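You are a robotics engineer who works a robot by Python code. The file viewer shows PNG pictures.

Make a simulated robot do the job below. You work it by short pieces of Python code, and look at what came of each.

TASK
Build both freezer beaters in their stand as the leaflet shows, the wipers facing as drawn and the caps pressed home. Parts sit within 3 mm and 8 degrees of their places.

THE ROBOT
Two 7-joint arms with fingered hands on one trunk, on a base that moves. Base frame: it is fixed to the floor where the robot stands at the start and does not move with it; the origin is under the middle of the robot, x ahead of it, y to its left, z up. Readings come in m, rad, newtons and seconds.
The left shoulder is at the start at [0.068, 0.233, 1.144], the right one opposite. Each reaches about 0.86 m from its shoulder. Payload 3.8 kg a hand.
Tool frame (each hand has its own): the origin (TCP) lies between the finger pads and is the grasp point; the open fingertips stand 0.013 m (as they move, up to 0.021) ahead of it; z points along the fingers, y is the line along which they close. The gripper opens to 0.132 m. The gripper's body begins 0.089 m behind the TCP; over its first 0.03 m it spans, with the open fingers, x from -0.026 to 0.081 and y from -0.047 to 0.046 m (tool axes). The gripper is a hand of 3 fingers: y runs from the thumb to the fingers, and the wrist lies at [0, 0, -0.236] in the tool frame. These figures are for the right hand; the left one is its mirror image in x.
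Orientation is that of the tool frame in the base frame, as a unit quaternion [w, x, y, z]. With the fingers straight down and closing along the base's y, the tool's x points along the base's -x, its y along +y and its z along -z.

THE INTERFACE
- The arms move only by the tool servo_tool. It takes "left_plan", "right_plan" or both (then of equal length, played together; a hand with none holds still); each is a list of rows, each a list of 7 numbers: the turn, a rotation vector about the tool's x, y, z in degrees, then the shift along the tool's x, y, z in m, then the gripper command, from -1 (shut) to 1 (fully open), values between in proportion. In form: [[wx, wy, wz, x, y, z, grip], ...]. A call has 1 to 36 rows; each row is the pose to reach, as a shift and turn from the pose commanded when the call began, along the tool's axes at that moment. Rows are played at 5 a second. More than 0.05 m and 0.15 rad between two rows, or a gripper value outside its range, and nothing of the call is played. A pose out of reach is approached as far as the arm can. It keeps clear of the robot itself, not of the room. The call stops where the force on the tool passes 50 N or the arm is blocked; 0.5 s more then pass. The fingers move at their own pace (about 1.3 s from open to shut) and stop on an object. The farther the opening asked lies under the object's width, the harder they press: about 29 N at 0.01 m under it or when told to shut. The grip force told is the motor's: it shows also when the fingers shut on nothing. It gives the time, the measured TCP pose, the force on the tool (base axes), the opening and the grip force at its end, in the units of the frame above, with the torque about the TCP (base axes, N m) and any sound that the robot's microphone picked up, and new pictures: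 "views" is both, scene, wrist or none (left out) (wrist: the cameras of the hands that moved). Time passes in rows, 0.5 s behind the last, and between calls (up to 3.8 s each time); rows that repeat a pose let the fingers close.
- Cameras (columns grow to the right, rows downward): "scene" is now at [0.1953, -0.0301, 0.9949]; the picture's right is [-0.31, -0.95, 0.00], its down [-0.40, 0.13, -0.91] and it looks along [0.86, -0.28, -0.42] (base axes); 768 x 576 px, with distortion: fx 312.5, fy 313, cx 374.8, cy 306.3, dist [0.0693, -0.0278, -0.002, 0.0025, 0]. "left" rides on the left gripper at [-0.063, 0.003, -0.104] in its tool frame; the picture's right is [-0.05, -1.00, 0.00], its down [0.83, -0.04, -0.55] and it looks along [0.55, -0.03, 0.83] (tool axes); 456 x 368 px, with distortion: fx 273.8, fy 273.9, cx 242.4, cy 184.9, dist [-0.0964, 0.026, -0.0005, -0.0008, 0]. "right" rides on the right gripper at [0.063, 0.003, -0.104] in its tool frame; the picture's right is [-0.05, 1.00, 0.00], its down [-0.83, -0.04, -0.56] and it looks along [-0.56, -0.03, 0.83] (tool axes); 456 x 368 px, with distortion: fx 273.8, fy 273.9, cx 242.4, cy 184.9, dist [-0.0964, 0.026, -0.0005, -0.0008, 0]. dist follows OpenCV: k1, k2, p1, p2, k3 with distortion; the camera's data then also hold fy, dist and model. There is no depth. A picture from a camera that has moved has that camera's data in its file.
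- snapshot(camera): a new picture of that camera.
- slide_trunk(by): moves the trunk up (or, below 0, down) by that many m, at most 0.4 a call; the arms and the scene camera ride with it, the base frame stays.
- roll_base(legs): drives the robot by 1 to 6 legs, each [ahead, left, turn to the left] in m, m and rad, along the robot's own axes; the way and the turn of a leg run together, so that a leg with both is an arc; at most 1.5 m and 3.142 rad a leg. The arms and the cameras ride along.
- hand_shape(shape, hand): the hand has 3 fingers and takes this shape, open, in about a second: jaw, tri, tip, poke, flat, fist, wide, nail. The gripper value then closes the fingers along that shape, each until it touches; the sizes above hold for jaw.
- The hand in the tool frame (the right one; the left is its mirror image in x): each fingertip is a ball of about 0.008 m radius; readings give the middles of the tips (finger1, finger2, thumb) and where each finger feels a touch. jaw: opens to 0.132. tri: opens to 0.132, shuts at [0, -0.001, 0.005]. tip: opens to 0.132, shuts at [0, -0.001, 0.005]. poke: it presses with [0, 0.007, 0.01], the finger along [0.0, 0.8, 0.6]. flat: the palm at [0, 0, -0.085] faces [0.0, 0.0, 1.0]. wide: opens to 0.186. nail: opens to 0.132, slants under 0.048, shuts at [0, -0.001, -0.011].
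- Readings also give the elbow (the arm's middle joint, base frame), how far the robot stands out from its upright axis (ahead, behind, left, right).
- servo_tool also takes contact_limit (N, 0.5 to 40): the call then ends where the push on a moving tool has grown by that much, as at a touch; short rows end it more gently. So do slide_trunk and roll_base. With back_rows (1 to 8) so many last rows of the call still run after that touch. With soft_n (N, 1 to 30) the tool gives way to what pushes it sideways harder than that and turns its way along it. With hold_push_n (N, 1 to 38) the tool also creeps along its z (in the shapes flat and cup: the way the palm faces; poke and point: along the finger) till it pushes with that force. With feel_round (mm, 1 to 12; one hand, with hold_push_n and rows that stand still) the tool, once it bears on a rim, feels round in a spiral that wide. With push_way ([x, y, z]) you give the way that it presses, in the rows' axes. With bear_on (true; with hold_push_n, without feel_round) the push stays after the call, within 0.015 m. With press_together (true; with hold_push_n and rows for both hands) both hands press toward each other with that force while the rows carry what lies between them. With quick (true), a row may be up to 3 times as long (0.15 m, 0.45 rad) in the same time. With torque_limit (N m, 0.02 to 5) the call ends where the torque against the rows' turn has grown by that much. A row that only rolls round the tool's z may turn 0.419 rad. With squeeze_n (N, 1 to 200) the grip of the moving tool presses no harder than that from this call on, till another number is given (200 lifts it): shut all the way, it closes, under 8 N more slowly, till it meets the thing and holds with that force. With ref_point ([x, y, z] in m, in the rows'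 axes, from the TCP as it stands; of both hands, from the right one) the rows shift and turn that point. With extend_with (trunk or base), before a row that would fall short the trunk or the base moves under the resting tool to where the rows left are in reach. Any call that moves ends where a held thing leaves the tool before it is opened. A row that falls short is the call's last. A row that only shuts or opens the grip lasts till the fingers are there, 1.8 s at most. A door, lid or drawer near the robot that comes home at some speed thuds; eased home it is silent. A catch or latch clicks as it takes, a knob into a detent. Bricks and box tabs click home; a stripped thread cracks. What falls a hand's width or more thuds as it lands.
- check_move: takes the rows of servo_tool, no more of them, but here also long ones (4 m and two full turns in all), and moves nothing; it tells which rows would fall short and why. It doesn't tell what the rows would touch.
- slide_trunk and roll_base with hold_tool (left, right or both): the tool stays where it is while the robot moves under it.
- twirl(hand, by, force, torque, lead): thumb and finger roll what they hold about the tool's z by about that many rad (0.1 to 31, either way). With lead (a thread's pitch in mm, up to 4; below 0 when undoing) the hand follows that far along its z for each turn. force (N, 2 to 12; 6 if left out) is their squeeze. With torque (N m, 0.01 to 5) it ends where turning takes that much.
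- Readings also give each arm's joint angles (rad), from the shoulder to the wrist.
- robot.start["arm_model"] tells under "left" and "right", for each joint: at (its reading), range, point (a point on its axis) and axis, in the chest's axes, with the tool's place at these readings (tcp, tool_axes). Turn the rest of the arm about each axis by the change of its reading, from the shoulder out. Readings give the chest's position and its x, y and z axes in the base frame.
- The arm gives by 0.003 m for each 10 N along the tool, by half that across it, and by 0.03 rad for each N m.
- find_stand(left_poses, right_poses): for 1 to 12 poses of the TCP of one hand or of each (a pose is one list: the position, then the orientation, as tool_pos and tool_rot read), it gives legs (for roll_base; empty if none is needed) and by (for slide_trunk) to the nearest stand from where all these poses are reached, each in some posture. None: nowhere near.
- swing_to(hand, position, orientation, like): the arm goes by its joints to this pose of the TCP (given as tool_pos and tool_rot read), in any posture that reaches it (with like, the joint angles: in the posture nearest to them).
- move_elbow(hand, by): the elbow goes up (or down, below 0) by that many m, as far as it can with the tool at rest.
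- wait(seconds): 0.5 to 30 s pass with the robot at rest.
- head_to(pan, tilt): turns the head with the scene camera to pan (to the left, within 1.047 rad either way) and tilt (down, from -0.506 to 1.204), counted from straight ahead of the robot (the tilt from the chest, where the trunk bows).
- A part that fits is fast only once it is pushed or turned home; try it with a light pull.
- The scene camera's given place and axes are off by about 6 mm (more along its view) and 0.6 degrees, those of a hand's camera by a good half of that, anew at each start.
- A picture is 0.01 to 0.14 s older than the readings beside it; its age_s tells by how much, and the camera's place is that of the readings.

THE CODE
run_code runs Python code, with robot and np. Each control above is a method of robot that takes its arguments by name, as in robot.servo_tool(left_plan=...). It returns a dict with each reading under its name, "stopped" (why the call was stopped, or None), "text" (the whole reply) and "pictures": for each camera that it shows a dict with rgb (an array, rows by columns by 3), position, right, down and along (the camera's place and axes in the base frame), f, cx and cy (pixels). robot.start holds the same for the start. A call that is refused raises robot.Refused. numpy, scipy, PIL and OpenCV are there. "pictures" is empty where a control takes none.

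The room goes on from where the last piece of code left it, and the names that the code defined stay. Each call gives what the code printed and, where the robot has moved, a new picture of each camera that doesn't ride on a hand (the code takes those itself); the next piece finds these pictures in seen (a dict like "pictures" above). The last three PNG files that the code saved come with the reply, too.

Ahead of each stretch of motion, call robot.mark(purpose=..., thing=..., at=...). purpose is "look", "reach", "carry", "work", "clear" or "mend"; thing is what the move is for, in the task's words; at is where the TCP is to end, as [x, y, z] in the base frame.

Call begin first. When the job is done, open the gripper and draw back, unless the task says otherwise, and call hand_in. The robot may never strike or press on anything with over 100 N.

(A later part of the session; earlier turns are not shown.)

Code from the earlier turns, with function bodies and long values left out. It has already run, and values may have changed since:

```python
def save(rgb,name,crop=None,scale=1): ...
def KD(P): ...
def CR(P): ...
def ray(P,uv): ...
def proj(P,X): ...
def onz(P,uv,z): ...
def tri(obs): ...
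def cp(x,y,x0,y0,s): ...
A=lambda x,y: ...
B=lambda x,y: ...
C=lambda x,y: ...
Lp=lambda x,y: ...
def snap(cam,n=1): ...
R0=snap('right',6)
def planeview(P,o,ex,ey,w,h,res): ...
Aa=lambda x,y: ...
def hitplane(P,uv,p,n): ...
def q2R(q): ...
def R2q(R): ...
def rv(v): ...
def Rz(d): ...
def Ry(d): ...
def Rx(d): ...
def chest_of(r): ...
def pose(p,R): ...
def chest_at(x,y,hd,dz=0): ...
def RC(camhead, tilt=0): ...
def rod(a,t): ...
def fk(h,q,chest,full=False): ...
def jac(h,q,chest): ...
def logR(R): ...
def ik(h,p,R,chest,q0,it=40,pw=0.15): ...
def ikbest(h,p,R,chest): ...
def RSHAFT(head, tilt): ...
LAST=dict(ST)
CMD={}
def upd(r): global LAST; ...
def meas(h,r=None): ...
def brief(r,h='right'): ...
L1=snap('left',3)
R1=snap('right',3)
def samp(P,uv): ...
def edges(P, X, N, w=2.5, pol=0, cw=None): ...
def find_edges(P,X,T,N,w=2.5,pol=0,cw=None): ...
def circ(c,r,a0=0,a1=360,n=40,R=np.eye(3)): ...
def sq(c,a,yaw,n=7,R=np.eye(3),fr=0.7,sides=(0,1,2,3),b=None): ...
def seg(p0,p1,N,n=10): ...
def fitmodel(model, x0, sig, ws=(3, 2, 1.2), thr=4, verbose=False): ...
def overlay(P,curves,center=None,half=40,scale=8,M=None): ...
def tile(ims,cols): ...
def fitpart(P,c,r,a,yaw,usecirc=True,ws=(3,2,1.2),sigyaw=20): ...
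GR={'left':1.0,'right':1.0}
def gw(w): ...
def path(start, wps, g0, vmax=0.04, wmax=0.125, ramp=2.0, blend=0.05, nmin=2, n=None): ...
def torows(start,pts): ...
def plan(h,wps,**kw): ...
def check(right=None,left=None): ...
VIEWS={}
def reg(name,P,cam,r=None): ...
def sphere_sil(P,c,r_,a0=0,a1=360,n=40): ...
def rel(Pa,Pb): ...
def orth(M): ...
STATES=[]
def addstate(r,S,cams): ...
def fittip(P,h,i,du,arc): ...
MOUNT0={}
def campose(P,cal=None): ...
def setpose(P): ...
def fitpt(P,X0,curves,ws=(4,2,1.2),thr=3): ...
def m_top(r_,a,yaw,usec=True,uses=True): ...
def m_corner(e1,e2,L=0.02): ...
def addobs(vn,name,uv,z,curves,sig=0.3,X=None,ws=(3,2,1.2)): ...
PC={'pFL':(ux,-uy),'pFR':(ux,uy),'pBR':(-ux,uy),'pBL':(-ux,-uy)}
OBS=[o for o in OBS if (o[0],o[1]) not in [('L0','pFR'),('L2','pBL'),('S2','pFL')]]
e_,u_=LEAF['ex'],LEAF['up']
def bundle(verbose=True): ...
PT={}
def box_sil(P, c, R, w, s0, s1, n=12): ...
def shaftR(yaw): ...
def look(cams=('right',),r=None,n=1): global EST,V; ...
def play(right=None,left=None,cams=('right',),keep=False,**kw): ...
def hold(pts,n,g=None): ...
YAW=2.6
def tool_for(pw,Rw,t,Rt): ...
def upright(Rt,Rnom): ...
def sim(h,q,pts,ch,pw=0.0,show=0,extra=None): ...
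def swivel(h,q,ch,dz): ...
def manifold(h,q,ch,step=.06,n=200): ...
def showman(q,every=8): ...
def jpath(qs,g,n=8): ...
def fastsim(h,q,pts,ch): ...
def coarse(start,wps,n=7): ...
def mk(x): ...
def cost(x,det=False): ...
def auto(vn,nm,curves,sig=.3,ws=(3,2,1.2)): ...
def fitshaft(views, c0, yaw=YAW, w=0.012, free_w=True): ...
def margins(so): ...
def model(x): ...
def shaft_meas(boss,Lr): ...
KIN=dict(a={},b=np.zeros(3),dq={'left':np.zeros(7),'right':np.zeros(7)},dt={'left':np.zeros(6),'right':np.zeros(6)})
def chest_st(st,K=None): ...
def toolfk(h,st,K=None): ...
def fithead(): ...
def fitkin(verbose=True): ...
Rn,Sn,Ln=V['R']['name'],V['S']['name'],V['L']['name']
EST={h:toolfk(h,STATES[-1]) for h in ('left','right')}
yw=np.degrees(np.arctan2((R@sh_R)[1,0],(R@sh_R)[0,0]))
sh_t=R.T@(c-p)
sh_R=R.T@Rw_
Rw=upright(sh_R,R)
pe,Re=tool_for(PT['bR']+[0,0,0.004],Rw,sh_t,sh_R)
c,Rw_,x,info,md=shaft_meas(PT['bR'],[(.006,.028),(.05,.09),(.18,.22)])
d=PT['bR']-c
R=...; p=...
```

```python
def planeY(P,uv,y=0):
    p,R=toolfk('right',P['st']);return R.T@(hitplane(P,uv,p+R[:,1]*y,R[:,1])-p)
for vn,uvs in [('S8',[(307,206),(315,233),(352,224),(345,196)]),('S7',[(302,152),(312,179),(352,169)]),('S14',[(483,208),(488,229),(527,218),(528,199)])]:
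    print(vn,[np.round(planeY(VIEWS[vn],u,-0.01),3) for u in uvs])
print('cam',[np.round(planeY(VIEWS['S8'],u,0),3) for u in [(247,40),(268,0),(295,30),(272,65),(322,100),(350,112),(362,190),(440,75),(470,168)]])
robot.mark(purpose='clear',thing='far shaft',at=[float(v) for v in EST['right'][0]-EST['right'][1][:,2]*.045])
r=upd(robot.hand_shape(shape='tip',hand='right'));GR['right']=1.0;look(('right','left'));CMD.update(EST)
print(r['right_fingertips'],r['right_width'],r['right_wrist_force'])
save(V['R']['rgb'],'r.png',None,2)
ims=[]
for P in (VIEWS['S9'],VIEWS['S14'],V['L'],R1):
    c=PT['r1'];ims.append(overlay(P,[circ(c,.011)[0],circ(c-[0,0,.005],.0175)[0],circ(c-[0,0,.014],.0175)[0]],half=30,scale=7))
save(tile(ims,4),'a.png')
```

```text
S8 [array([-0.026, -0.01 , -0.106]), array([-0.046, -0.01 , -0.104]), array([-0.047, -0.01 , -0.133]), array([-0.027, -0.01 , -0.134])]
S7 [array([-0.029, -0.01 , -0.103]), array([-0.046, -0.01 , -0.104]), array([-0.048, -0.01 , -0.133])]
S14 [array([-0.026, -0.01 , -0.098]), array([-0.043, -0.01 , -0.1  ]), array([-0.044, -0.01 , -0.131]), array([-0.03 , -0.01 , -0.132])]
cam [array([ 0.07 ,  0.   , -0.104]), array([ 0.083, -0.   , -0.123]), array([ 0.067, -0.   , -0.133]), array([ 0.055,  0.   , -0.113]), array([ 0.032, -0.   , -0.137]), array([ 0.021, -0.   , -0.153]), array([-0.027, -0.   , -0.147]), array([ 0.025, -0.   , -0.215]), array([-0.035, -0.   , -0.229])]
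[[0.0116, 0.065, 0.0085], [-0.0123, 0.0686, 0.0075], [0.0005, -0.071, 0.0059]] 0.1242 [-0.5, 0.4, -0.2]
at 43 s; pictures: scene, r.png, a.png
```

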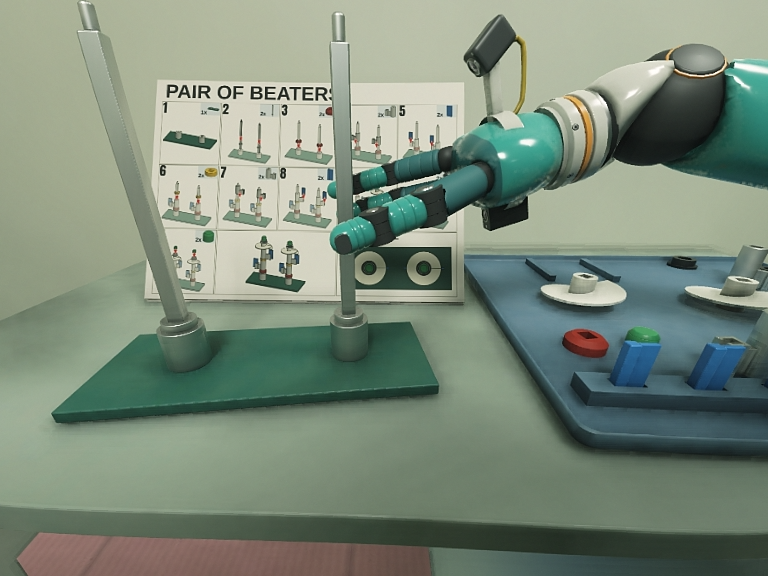

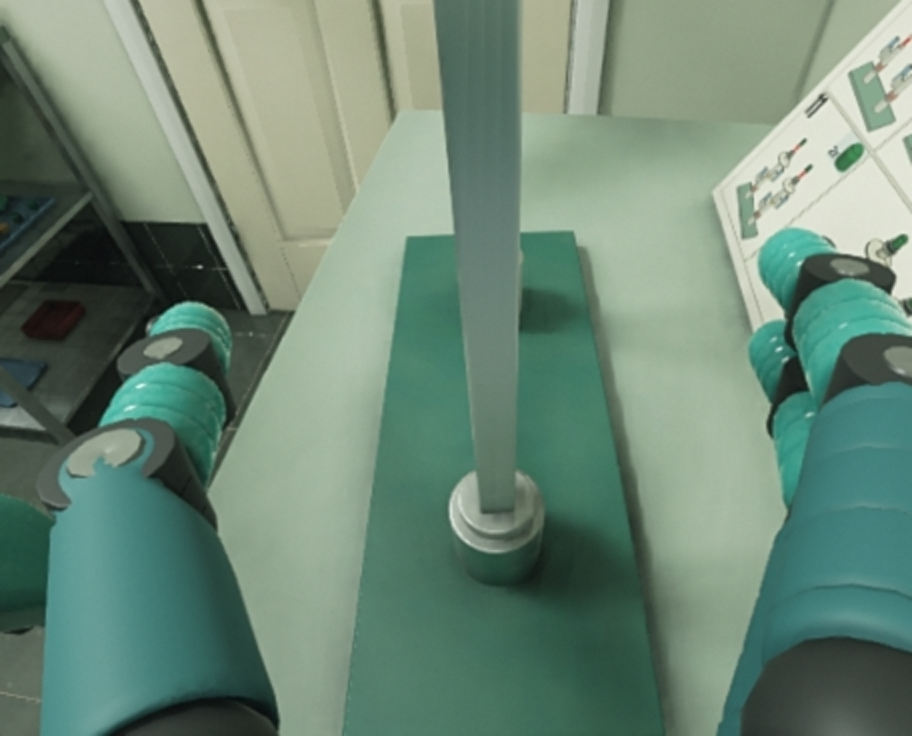

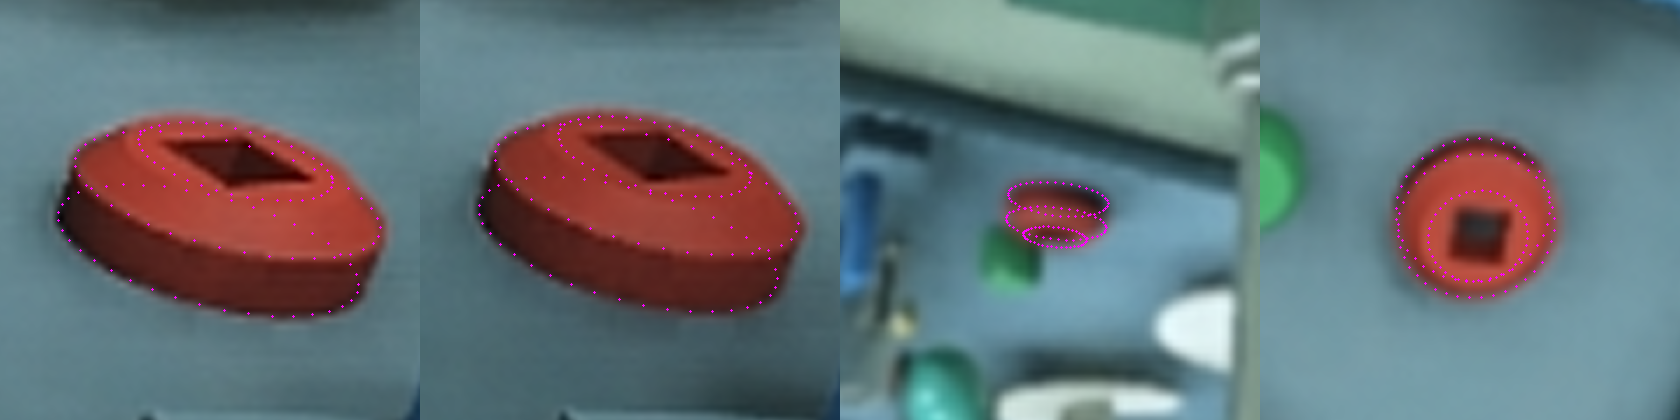

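```python
robot.mark(purpose='look',thing='shaft tops',at=[float(v) for v in EST['right'][0]])
r=upd(robot.head_to(pan=-0.314,tilt=0.2))
st_old=STATES[-1];cp_old=chest_st(st_old)[0]
look(('right','left'));st=STATES[-1]
KIN['a'][st['head']]=st['cR'].T@(st['Sp']-st['SR']@KIN['b']-cp_old)
for P in V.values(): P.pop('_tool',None);setpose(P)
EST={h:toolfk(h,st) for h in ('left','right')};CMD.update(EST)
print(st['Sp'],st_old['Sp'],r['chest position'],cp_old,st['head'],EST['right'][0],r['right_tool_pos'],r['right_fingertips'])
Sn=V['S']['name'];ims=[]
for nm in ('pFR','pFL','pBR','pBL'): auto(Sn,nm,m_corner(*PC[nm]),.5,ws=(2,1.2));print(nm,OBS[-1][2]-proj(V['S'],PT[nm])[0])
save(tile([overlay(P,[],center=proj(P,PT[b]+[0,0,.19])[0],half=(25,35),scale=8) for P in (V['S'],V['L']) for b in ('bL','bR')],4),'a.png')
```

```text
[ 0.3001 -0.0413  1.0213] [ 0.2987 -0.0412  0.9985] [0.1227, -0.0549, 1.1303] [ 0.1233 -0.0545  1.1303] (-0.314, 0.199) [ 0.551  -0.0403  0.9567] [0.552, -0.0405, 0.9585] [[0.0114, 0.0735, 0.0049], [-0.0115, 0.0741, 0.0056], [-0.0002, -0.0752, 0.0041]]
pFR [-0.1141 -1.2555]
pFL [ 1.3867 -1.0757]
pBR [-0.1438 -0.2529]
pBL [ 0.6812 -0.7321]
at 44 s; pictures: scene, a.png
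```

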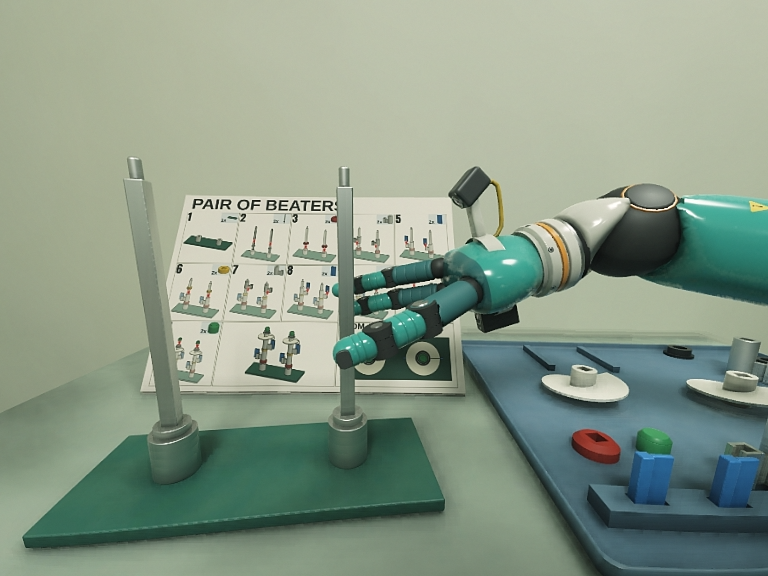

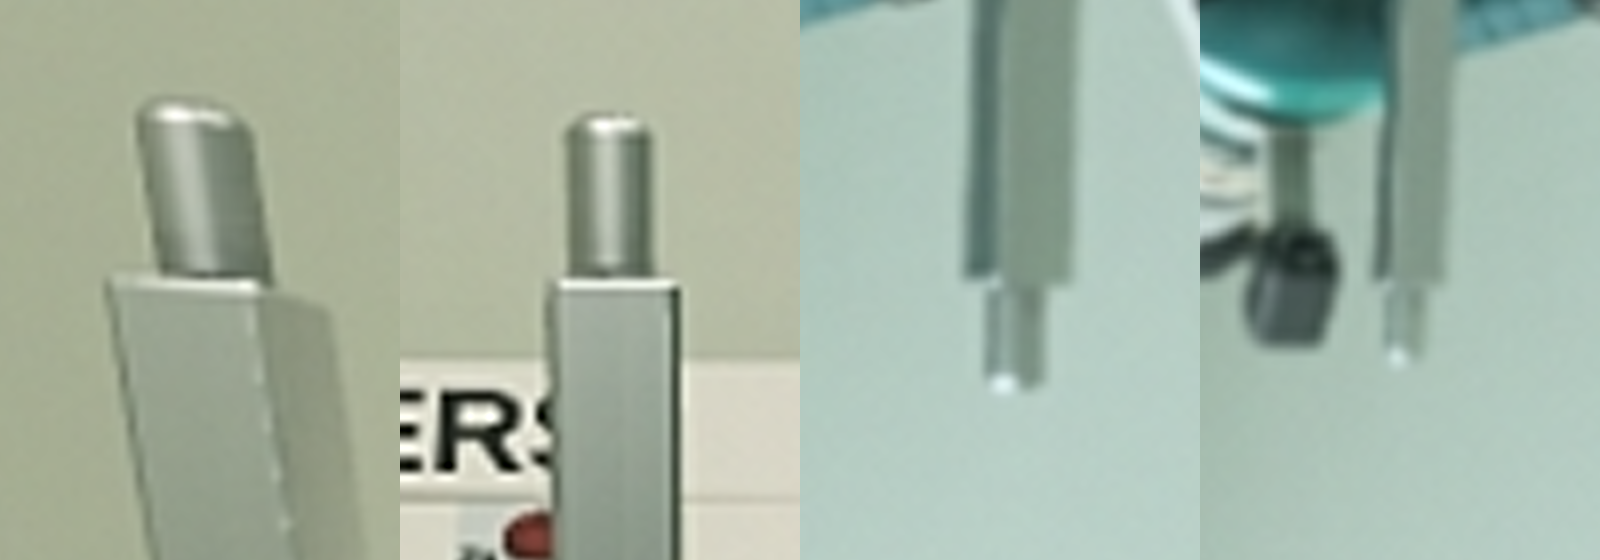

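```python
Sn=V['S']['name'];Ln=V['L']['name'];ims=[]
auto(Sn,'r1',m_top(0,.0126,0,False,True),.5,ws=(2,1.2));auto(Sn,'d1',m_top(0,.0126,21,False,True),.5,ws=(2,1.2))
auto(Sn,'lTL',m_corner(e_,-u_,L=.012),.4,ws=(2,1.2))
auto(Ln,'lTR',m_corner(-e_,-u_,L=.012),.6,ws=(2,1.2)) if False else None
for nm in ('pFR','pBL'): auto(Ln,nm,m_corner(*PC[nm]),.5,ws=(2,1.2))
bundle(False);EST={h:toolfk(h,STATES[-1]) for h in ('left','right')}
def cyl_sil(P,c,r_,z0,z1,n=8,ax=np.array([0,0,1.]),sides=(1,-1)):
    v=np.array(c)-P['position'];v-=ax*(v@ax);D=np.linalg.norm(v);v/=D;u=np.cross(ax,v);o=[]
    for sg in sides:
        N=sg*u*np.sqrt(1-(r_/D)**2)-v*r_/D;o.append(seg(c+N*r_+ax*z0,c+N*r_+ax*z1,N,n))
    return o
TOP={}
def fittop(b,views,show=True,lo=-.06):
    c0=TOP[b][0] if b in TOP else PT[b]+[0,0,.189]
    def model(x):
        c=np.array(x[:3]);R=Rx(x[5])@Ry(x[6])@Rz(x[3]);o=[]
        for P in views:
            o+=[(P,e,0) for e in cyl_sil(P,c,x[7],.004,.012,6)]
            o+=[(P,e,0) for e in box_sil(P,c,R,x[4],lo,-.004,12)]
            o+=[(P,e,0) for e in box_sil(P,c,R,x[4],-.17,-.13,6)] if lo<-.05 else []
            if P['cam']=='scene' and b=='bL': o.append((P,seg(c+R@[-x[4]/2,-x[4]/2,lo],c+R@[-x[4]/2,-x[4]/2,-.004],[0,-1,0],8),0))
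        return o
    x,info=fitmodel(model,[*c0,YAW,.0118,0,0,.004],[.01,.01,.0001,4,.0002,2,2,.0003],ws=(4,2,1.2))
    print(b,x,info,'sd yaw',fitmodel.sd[3].round(2));TOP[b]=(np.array(x[:3]),x[3])
    return [overlay(P,[m[1][0] for m in model(x) if m[0] is P]+[sq(x[:3],x[4],x[3])[0],circ(x[:3]+[0,0,.016],.004,n=12)[0]],center=proj(P,x[:3])[0],half=(25,35),scale=8) for P in views]
save(tile(fittop('bL',[V['S'],V['L']])+fittop('bR',[V['S'],V['L']]),4),'a.png')
```

```text
scene [1.6 1.8 2.2] [-0.65  0.22 -0.16] sd [0.6 0.5 0.5] [0.1  0.08 0.06]
left [-0.4 -1.2 -1.7] [-0.05 -0.22  0.17] sd [0.6 0.5 0.6] [0.11 0.11 0.1 ]
right [-0.9  4.  -0.8] [ 0.26 -0.15  0.34] sd [0.6 0.5 0.8] [0.11 0.11 0.13]
rms 0.709254227807949 [(('R1', 'pFR'), [-1.0, 2.2]), (('S0', 'bR'), [2.5, -0.4]), (('R0', 'tip'), [-1.2, 5.9])]
bL [0.5455 0.1036 1.0552 5.9279 0.0115 0.1421 0.1269 0.004 ] (0.22, 97, 104) sd yaw 0.72
bR [ 0.5511 -0.0367  1.0548  6.2976  0.0116  0.0714 -0.1104  0.0039] (0.28, 87, 96) sd yaw 0.66
at 44 s; pictures: a.png
```

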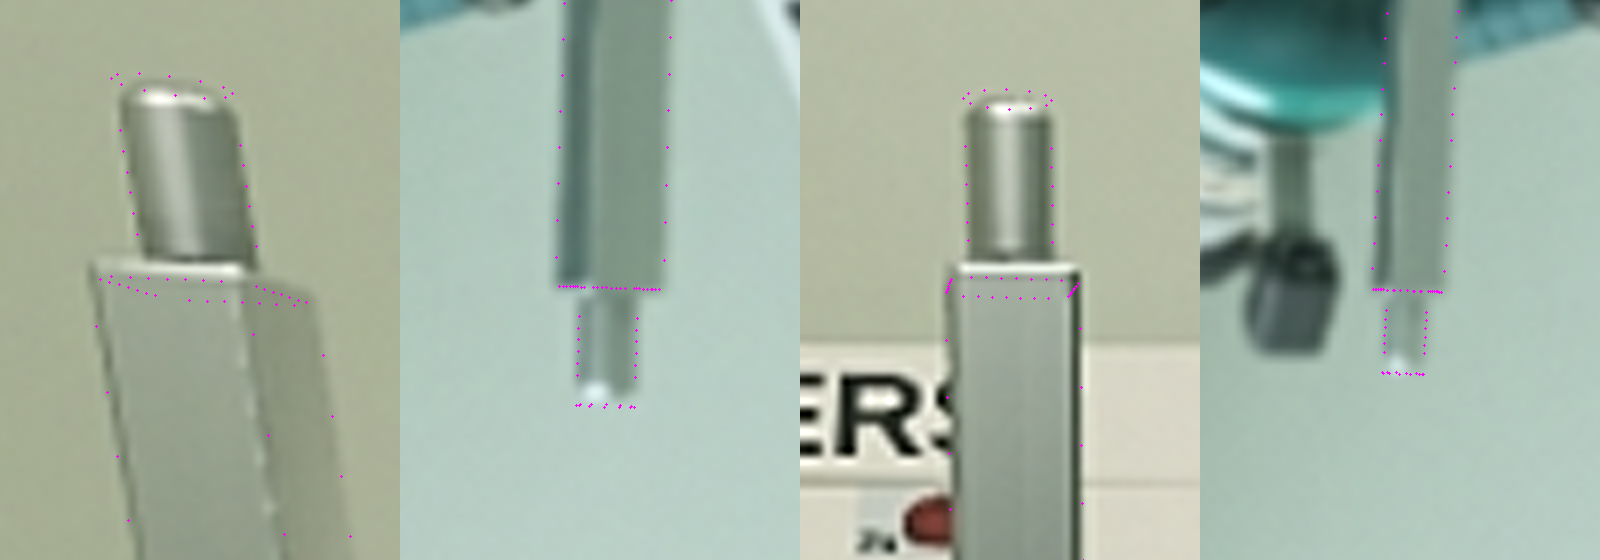

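```python
ZS=1.056;FLOOR=PT['r1'][2]-.014;print(FLOOR,PT['r1'],PT['r2'])
for nm,vs in (('r1',(R1,R0,L1)),('r2',(R1,R0))):
    for P in vs: x,info,im=fitpart(P,PT[nm],.011,.0126,0 if nm=='r1' else -12,False,ws=(2,1.2));print(nm,P['name'],x,info)
q_now=np.array(LAST['right_joint angles']);ch=chest_st(STATES[-1]);p,R=EST['right']
def topof(b): return np.r_[TOP[b][0][:2],ZS]
for H in (-90,-60,-120):
    g=PT['r1']*[1,1,0]+[0,0,FLOOR+.013]
    pr=path((p,R),[(p-R[:,2]*.04,R,None),([0.60,-0.20,0.97],RSHAFT(20,55),gw(.07)),(g+[0,0,.07],RC(H),gw(.055)),(g+[0,0,.03],RC(H),gw(.055))],1,blend=.06,vmax=.045,wmax=.135)
    so=sim('right',q_now,pr,ch);margins(so)
    pr2=path((g,RC(H)),[(g+[0,0,.08],RC(H),-1),([.553,-.13,1.11],RC(H),-1),(topof('bL')+[0,-.02,.058],RC(H),-1),(topof('bL')+[0,0,.036],RC(H),-1)],-1,blend=.06,vmax=.045)
    so2=sim('right',so[-1][0],pr2,ch);margins(so2)
```

```text
0.823213946601662 [ 0.5573 -0.2678  0.8372] [ 0.544  -0.539   0.8369]
r1 R1 [ 0.5571 -0.2673  0.011   0.0124  3.062 ] (0.12, 28, 28)
r1 R0 [ 0.5574 -0.2678  0.011   0.0119  5.0171] (0.11, 28, 28)
r1 L1 [ 0.5576 -0.2674  0.011   0.0122  5.1012] (0.11, 28, 28)
r2 R1 [  0.5439  -0.5388   0.011    0.0121 -15.1284] (0.11, 28, 28)
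r2 R0 [  0.544   -0.5388   0.011    0.0122 -16.0492] (0.09, 28, 28)
rows 29 margins [1.59 0.82 2.1  0.01 0.84 0.15 0.5 ] err 0.0 elbow z 0.98 1.17 end [ 0.8   1.32 -0.37  2.17 -1.72  1.75  1.16]
rows 15 margins [0.86 0.89 1.56 0.34 1.09 0.   1.36] err 0.0 elbow z 1.05 1.23 end [ 2.1   0.49 -1.01  1.33 -1.43  1.92  1.6 ]
rows 25 margins [1.59 0.82 2.11 0.01 0.84 0.25 0.5 ] err 0.0 elbow z 0.98 1.17 end [ 0.85  1.38 -0.46  2.17 -1.69  1.67  0.65]
rows 15 margins [0.86 0.89 1.56 0.33 1.13 0.   1.88] err 0.0 elbow z 1.07 1.23 end [ 2.1   0.49 -1.01  1.33 -1.43  1.92  1.08]
rows 32 margins [1.59 0.82 2.09 0.01 0.84 0.02 0.5 ] err 0.0 elbow z 0.98 1.17 end [ 0.74  1.21 -0.26  2.17 -1.78  1.86  1.67]
rows 15 margins [0.86 0.89 1.56 0.34 1.04 0.   0.84] err 0.0 elbow z 1.01 1.23 end [ 2.1   0.49 -1.01  1.33 -1.43  1.92  2.12]
at 44 s; pictures: none, as the robot has not moved
```

```python
H=-75;g=PT['r1']*[1,1,0]+[0,0,FLOOR+.013]
pr=path((p,R),[(p-R[:,2]*.04,R,None),([0.615,-0.20,0.97],RSHAFT(25,55),gw(.07)),(g+[0.005,0,.07],RC(H),gw(.055)),(g+[0,0,.03],RC(H),gw(.055))],1,blend=.06,vmax=.045,wmax=.135)
margins(sim('right',q_now,pr,ch));check(pr)
robot.mark(purpose='reach',thing='red ring',at=[float(v) for v in g])
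r=play(pr,cams=('right','left'));print(r['right_fingertips'])
x,info,im=fitpart(V['R'],PT['r1'],.011,.0126,4,False,ws=(4,2,1.2));print(x,info,PT['r1'])
save(V['R']['rgb'],'r.png',None,2);save(im,'a.png')
```

```text
rows 27 margins [1.6  0.82 2.09 0.07 0.91 0.24 0.5 ] err 0.0 elbow z 0.98 1.17 end [ 0.85  1.38 -0.46  2.17 -1.69  1.67  0.91]
27 rows: every row is in reach
right fingertips at the last pose, as now bent (base frame): [[0.488, -0.297, 0.862], [0.482, -0.274, 0.862], [0.629, -0.247, 0.863]]
S17 r t 50.2 stop: None | pos [ 0.5574 -0.2674  0.8665] err [0.1 0.4 0.3] [0.06 0.01 0.  ] F [0.5, -0.4, 0.3] T [-0.02, -0.01, 0.0] w 0.0548 gf 0.1 elb [ 0.42 -0.53  1.08] q [ 0.84  1.38 -0.45  2.18 -1.69  1.68  0.92]
[[0.0123, 0.0349, 0.0057], [-0.0129, 0.0352, 0.0049], [0.0002, -0.0362, 0.0048]]
[ 0.5573 -0.2678  0.011   0.0126  4.    ] (None, 0, 28) [ 0.5573 -0.2678  0.8372]
at 51 s; pictures: scene, r.png, a.png
```

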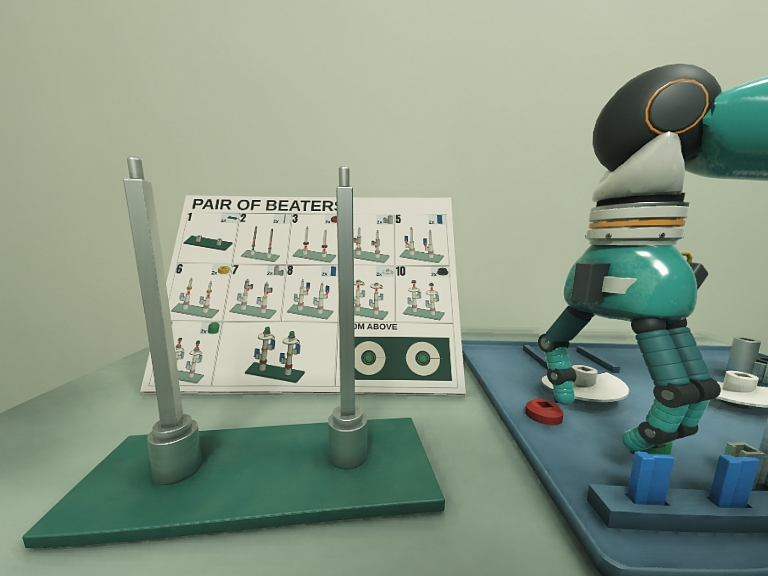

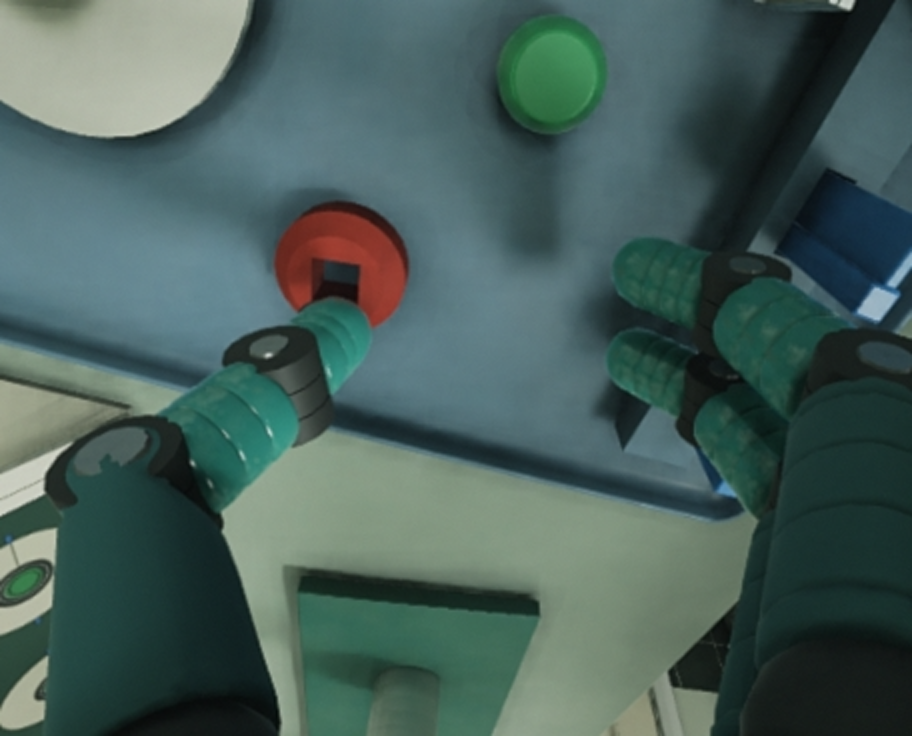

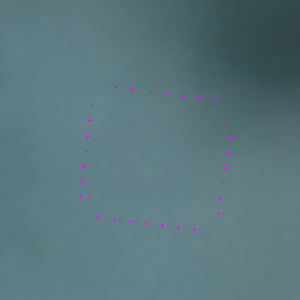

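```python
print(r['text'])
Sa,Sb=VIEWS['S16'],V['S']
save(np.hstack([overlay(P,[],center=(615,450),half=(153,126),scale=2.5) for P in (Sa,Sb)]),'a.png')
c,e=tri([(V['R'],(167.5,141)),(V['S'],(545,404.5))]);print(c,e,onz(V['R'],(167.5,141),PT['r1'][2]))
print('green',onz(V['R'],(275.5,38),FLOOR+.022),onz(R1,Lp(591,335),FLOOR+.022))
save(overlay(V['R'],[],center=(170,135),half=50,scale=8),'b.png')
```

```text
time_s: 50.2
left_tool_pos: [0.4533, 0.2651, 1.0322]
left_tool_rot: [0.21, 0.777, -0.493, 0.33]
left_wrist_force: [-0.5, -1.5, 0.0]
left_ft_torque: [0.0, -0.01, 0.03]
left_width: 0.0845
left_grip_force: 0.0
left_shape: jaw
left_fingertips: [[-0.0125, 0.0513, 0.0051], [0.012, 0.0502, 0.005], [-0.0001, -0.0524, 0.0042]]
left_joint angles: [1.501, 1.866, -1.121, 2.084, -0.641, 0.934, 0.532]
left_elbow: [0.0929, 0.4952, 1.2238]
right_tool_pos: [0.5561, -0.267, 0.8658]
right_tool_rot: [-0.001, 0.793, -0.609, 0.0]
right_wrist_force: [0.5, -0.4, 0.3]
right_ft_torque: [-0.02, -0.01, 0.0]
right_width: 0.0548
right_grip_force: 0.1
right_shape: tip
right_fingertips: [[0.0123, 0.0349, 0.0057], [-0.0129, 0.0352, 0.0049], [0.0002, -0.0362, 0.0048]]
right_joint angles: [0.845, 1.377, -0.452, 2.176, -1.689, 1.676, 0.915]
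right_elbow: [0.418, -0.531, 1.0764]
right joints allow a turn about the tool's z of: [2.094, -3.84]
trunk travel left (down, up): [-0.427, 0.054]
robot x, y, heading: [0.1031, -0.0596, 0.253]
stands out: [0.49, 0.28, 0.618, 0.605]
chest position: [0.1226, -0.0548, 1.1304]
chest axes: [[0.9128, 0.232, -0.3363], [-0.2463, 0.9692, 0.0], [0.3259, 0.0829, 0.9418]]
head pan, tilt: [-0.314, 0.199]
[ 0.6025 -0.2541  0.8394] [array([-10. ,   7.7]), array([6.1, 4.6])] [ 0.5978 -0.2586  0.8372]
green [ 0.5548 -0.3193  0.8452] [ 0.5493 -0.3201  0.8452]
at 51 s; pictures: a.png, b.png
```

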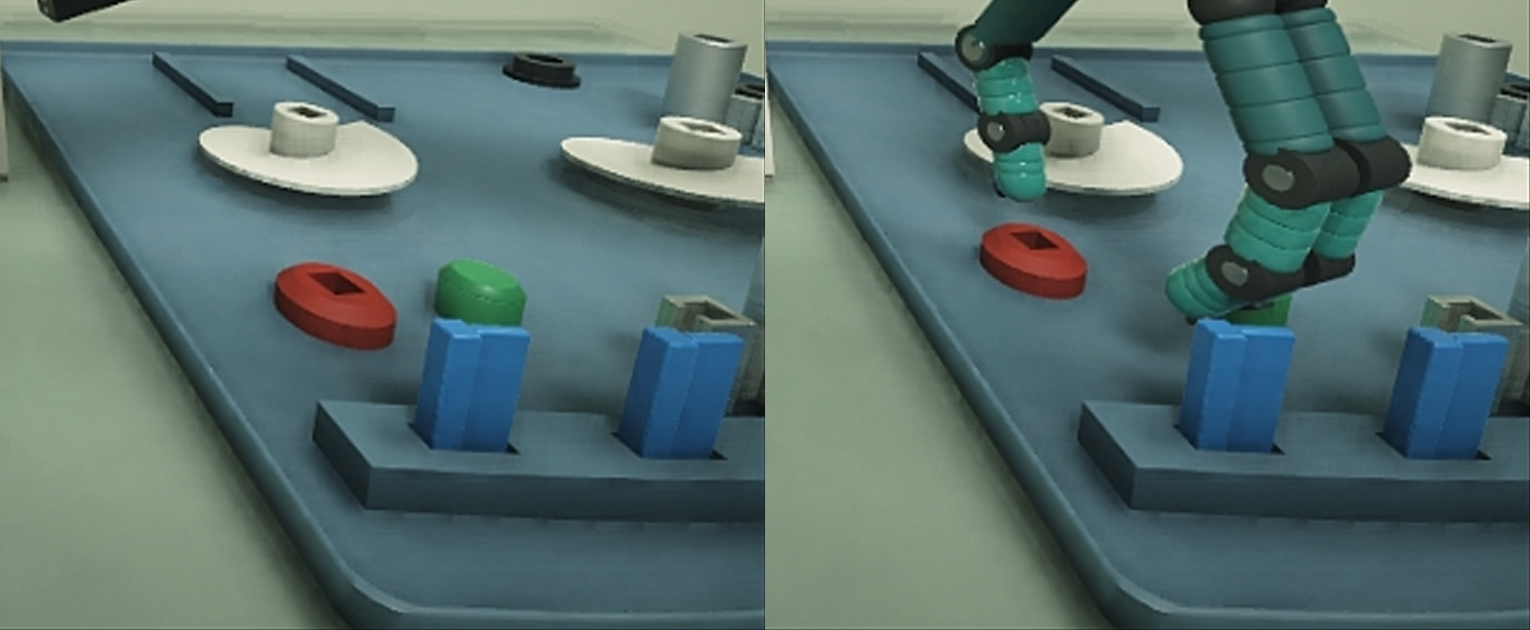

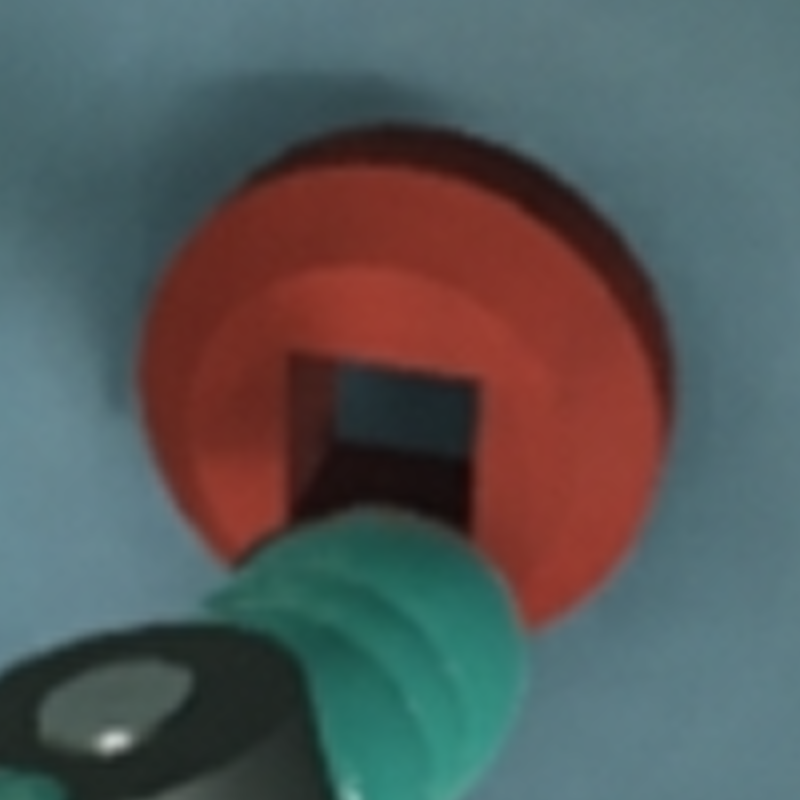

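```python
look(('right','left'))
save(np.hstack([overlay(P,[],center=(615,450),half=(153,126),scale=2.5) for P in (Sb,V['S'])]),'a.png')
save(V['R']['rgb'],'r.png',None,2)
print(onz(V['S'],(546,405),PT['r1'][2]))
```

```text
[ 0.6147 -0.2564  0.8372]
at 51 s; pictures: a.png, r.png
```

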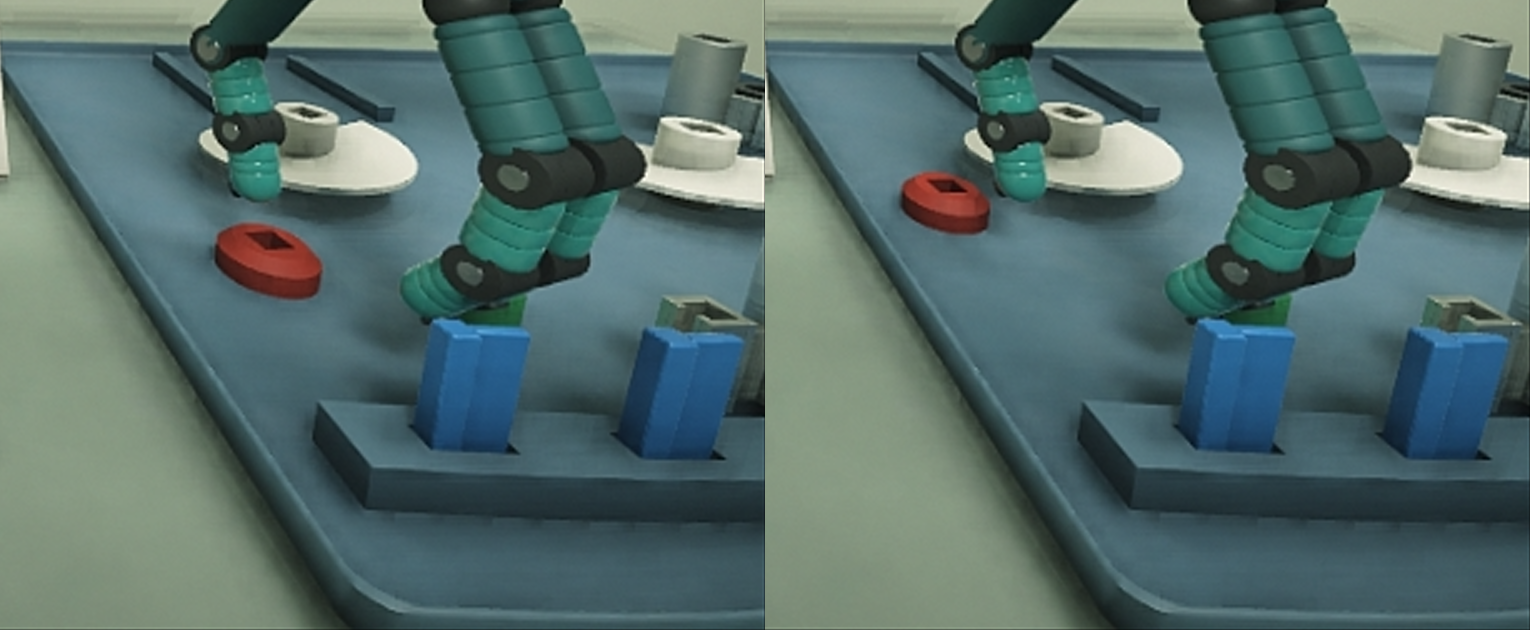

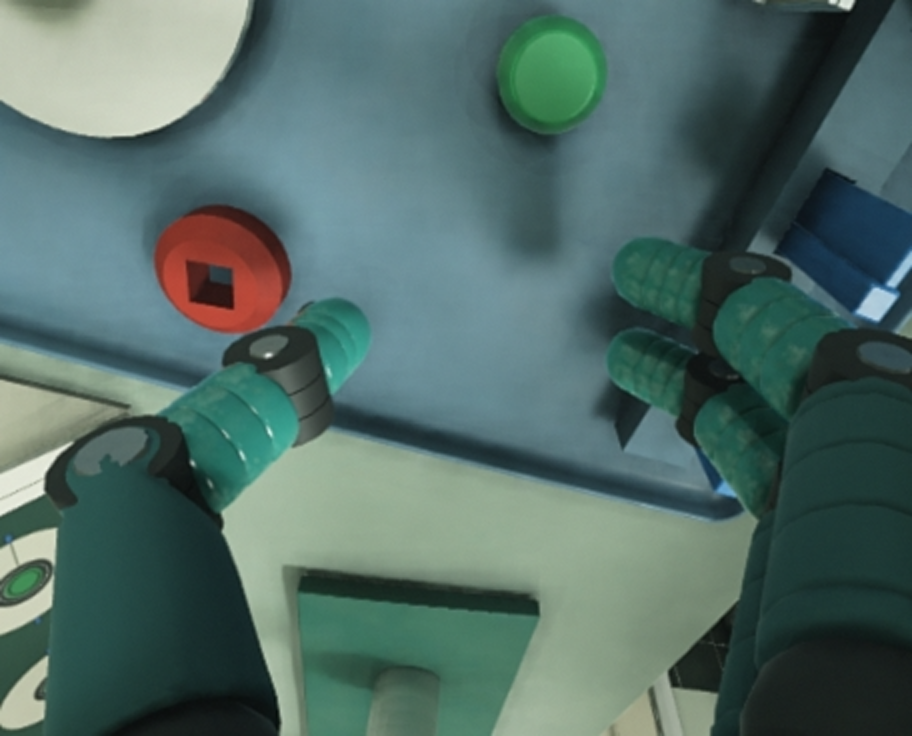

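```python
ZR=FLOOR+.014
x,info,im=fitpart(V['R'],onz(V['R'],(105,142),ZR),.011,.0126,5,False,ws=(3,2,1.2));print(x,info)
x2,info,im2=fitpart(V['S'],np.r_[x[:2],ZR],.011,.0126,x[4],False,ws=(2,1.2));print(x2,info)
save(tile([im,im2],2),'a.png')
g=np.r_[x[:2],FLOOR+.013];RING_YAW=x[4];CMD.update(EST)
robot.mark(purpose='reach',thing='red ring',at=[float(v) for v in g])
r=play(plan('right',[(g+[0,0,.026],RC(H),gw(.055)),(g+[0,0,.006],RC(H),gw(.055))],blend=.02,vmax=.03))
x,info,im=fitpart(V['R'],np.r_[x[:2],ZR],.011,.0126,x[4],False,ws=(3,2,1.2));print(x,info)
save(V['R']['rgb'],'r.png',None,2)
```

```text
[ 0.6322 -0.2511  0.011   0.0127 -0.4918] (0.13, 28, 28)
[ 0.6308 -0.2524  0.011   0.0125  0.0723] (0.14, 28, 28)
S19 r t 52.4 stop: None | pos [ 0.6329 -0.2488  0.844 ] err [0.8 2.4 1.8] [0.11 0.   0.13] F [-0.3, 0.4, 0.0] T [0.03, -0.01, 0.02] w 0.0548 gf 0.1 elb [ 0.45 -0.49  1.04] q [ 1.01  1.2  -0.58  1.87 -1.8   1.71  0.76]
[ 0.6311 -0.2503  0.011   0.0128 -0.3968] (0.13, 28, 28)
at 52 s; pictures: scene, a.png, r.png
```

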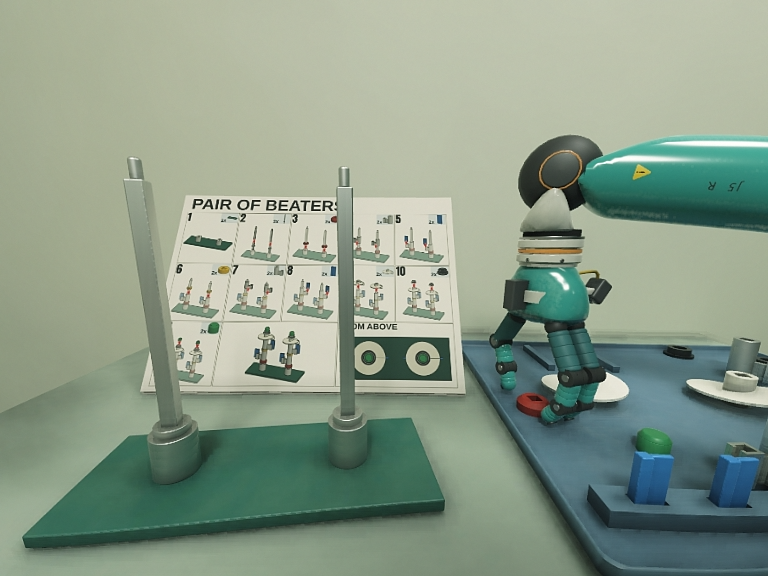

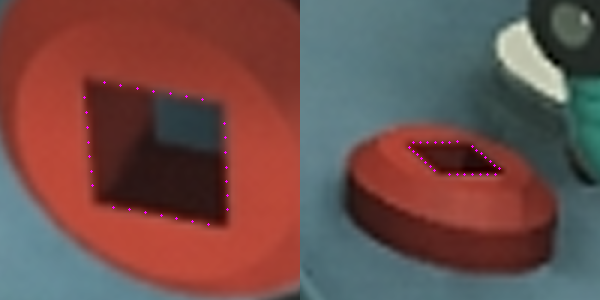

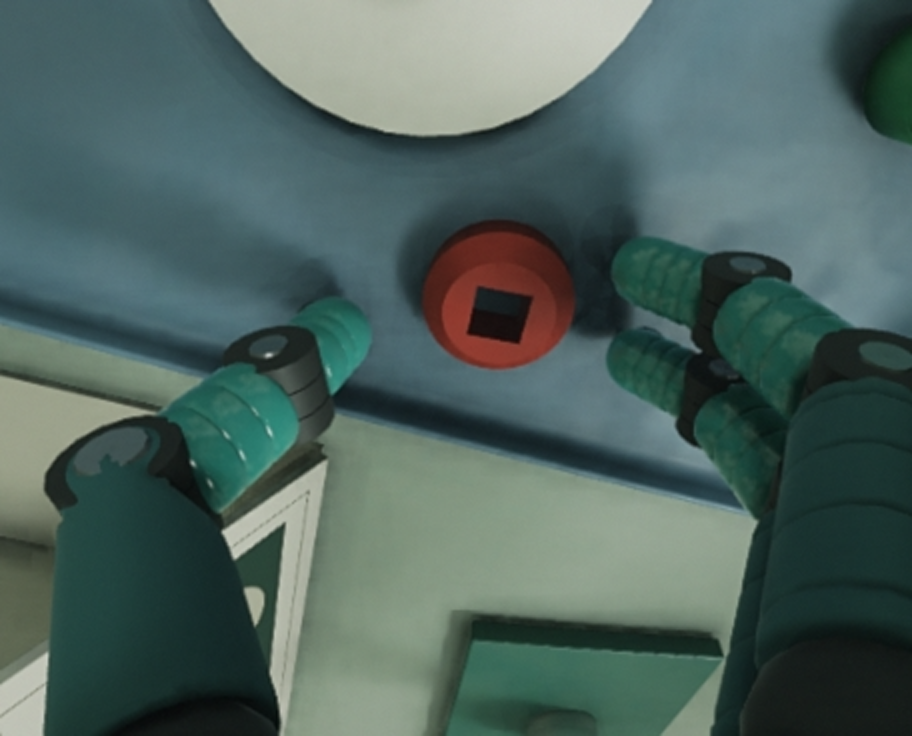

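```python
Pold=V['R'];xo=x.copy();look(('right',))
x,info,im=fitpart(V['R'],np.r_[x[:2],ZR],.011,.0126,x[4],False,ws=(3,2,1.2));print(x-xo,info,V['R']['st']['cams']['right'][0]-Pold['st']['cams']['right'][0],V['S']['st']['Sp']-Pold['st']['Sp'])
```

```text
[-0.     -0.      0.      0.      0.0336] (0.13, 28, 28) [0. 0. 0.] [0. 0. 0.]
at 52 s; pictures: none, as the robot has not moved
```

```python
g=np.r_[x[:2],FLOOR+.013]
r=play(plan('right',[(g+[0,0,.002],RC(H),None),(g+[0,0,-.002],RC(H),None)],vmax=.003,blend=.002,ramp=1),contact_limit=3)
print('tcp over floor',EST['right'][0][2]-FLOOR)
p,R=EST['right']
r=play([(p+[0,0,.0004],R,-1)]*2,squeeze_n=16);print(r['right_fingertips'])
def inhand(zt,yaw_w,usecirc=False,r_=.011,show=True):
    # square bore on the part's top face, in the tool frame; zt = height of that face over the TCP
    p,R=EST['right'];c=p+[0,0,zt];c[:2]+=(R@[0,0,0])[:2]
    x,info,im=fitpart(V['R'],c,r_,.0127,yaw_w,usecirc,ws=(5,2.5,1.2));c=np.r_[x[:2],c[2]]
    t=R.T@(c-p);print('in hand',np.round(t*1e3,1),'yaw',round(x[4],1),'side',round(x[3]*1e3,1),info)
    return t,R.T@Rz(x[4]),im
pt_t,pt_R,im=inhand(ZR-EST['right'][0][2],RING_YAW)
save(V['R']['rgb'],'r.png',None,2)
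```

```text
S21 r t 53.7 stop: stopped in row 4 (right hand): the force on the tool changed by as much as was asked; the commanded pose now lies on the row's line, as far along as the tool got | pos [ 0.6309 -0.2497  0.8393] err [-0.2  0.6  5.1] [ 0.04 -0.01 -0.02] F [0.9, -0.7, 0.6] T [-0.03, 0.01, -0.02] w 0.0553 gf 0.0 elb [ 0.45 -0.49  1.04] q [ 1.    1.2  -0.58  1.87 -1.81  1.7   0.76]
  >> stopped in row 4 (right hand): the force on the tool changed by as much as was asked; the commanded pose now lies on the row's line, as far along as the tool got
tcp over floor 0.01607568129217385
S22 r t 55.4 stop: None | pos [ 0.6307 -0.25    0.8407] err [-0.2 -0.3  1. ] [ 0.17 -0.12  0.14] F [-2.0, 0.1, -0.6] T [0.01, -0.02, 0.0] w 0.028 gf 14.0 elb [ 0.45 -0.49  1.04] q [ 0.99  1.21 -0.57  1.88 -1.8   1.7   0.76]
  >> right_touch: [[0.0093, 0.0172, 0.006], [-0.0092, 0.0166, 0.0068], [-0.0007, -0.0161, 0.007]]
[[0.012, 0.0234, 0.0053], [-0.0124, 0.0207, 0.0053], [-0.0001, -0.0221, 0.0042]]
in hand [-0.   1.7  3.4] yaw 0.6 side 12.9 (0.1, 28, 28)
at 55 s; pictures: scene, r.png
```

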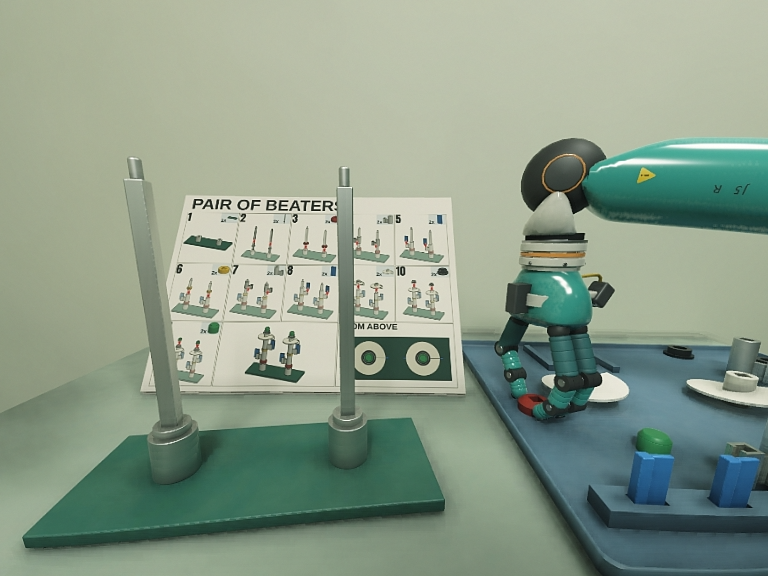

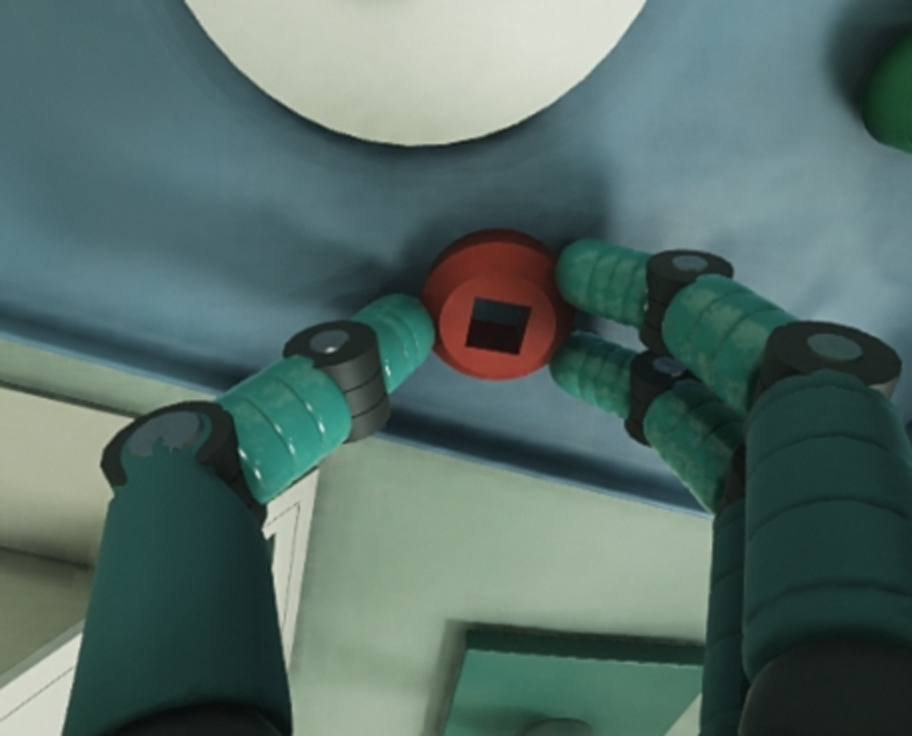

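```python
p,R=EST['right']
robot.mark(purpose='carry',thing='red ring',at=[float(v) for v in topof('bL')-[0,0,.065]])
r=play(hold(plan('right',[(p+[0,0,.02],R,-1)],vmax=.012),1));print(r['right_fingertips'])
t2,R2_,im=inhand(-pt_t[2],RING_YAW)
def ringmodel(c,R=np.eye(3)): return [circ(c,.012,R=R)[0],circ(c-R[:,2]*.005,.018,R=R)[0],circ(c-R[:,2]*.014,.018,R=R)[0]]
p,R=EST['right']
save(tile([overlay(P,ringmodel(p+R@t2),half=h_,scale=s_) for P,h_,s_ in ((V['R'],60,5),(V['S'],30,10))],2),'a.png')
```

```text
S23 r t 56.6 stop: None | pos [ 0.6303 -0.2512  0.8594] err [-0.4 -1.2 -1.3] [-0.13  0.13 -0.  ] F [0.8, -0.1, 0.4] T [-0.02, -0.02, 0.0] w 0.0275 gf 13.2 elb [ 0.45 -0.49  1.05] q [ 1.02  1.23 -0.56  1.89 -1.77  1.73  0.77]
  >> right_touch: [[0.0103, 0.0176, 0.0079], [-0.0087, 0.0162, 0.0072], [0.0003, -0.0155, 0.0075]]
[[0.0113, 0.0219, 0.0046], [-0.0124, 0.0207, 0.0053], [-0.0001, -0.0221, 0.0042]]
in hand [0.1 1.6 3.4] yaw 0.9 side 12.9 (0.1, 19, 28)
at 57 s; pictures: scene, a.png
```

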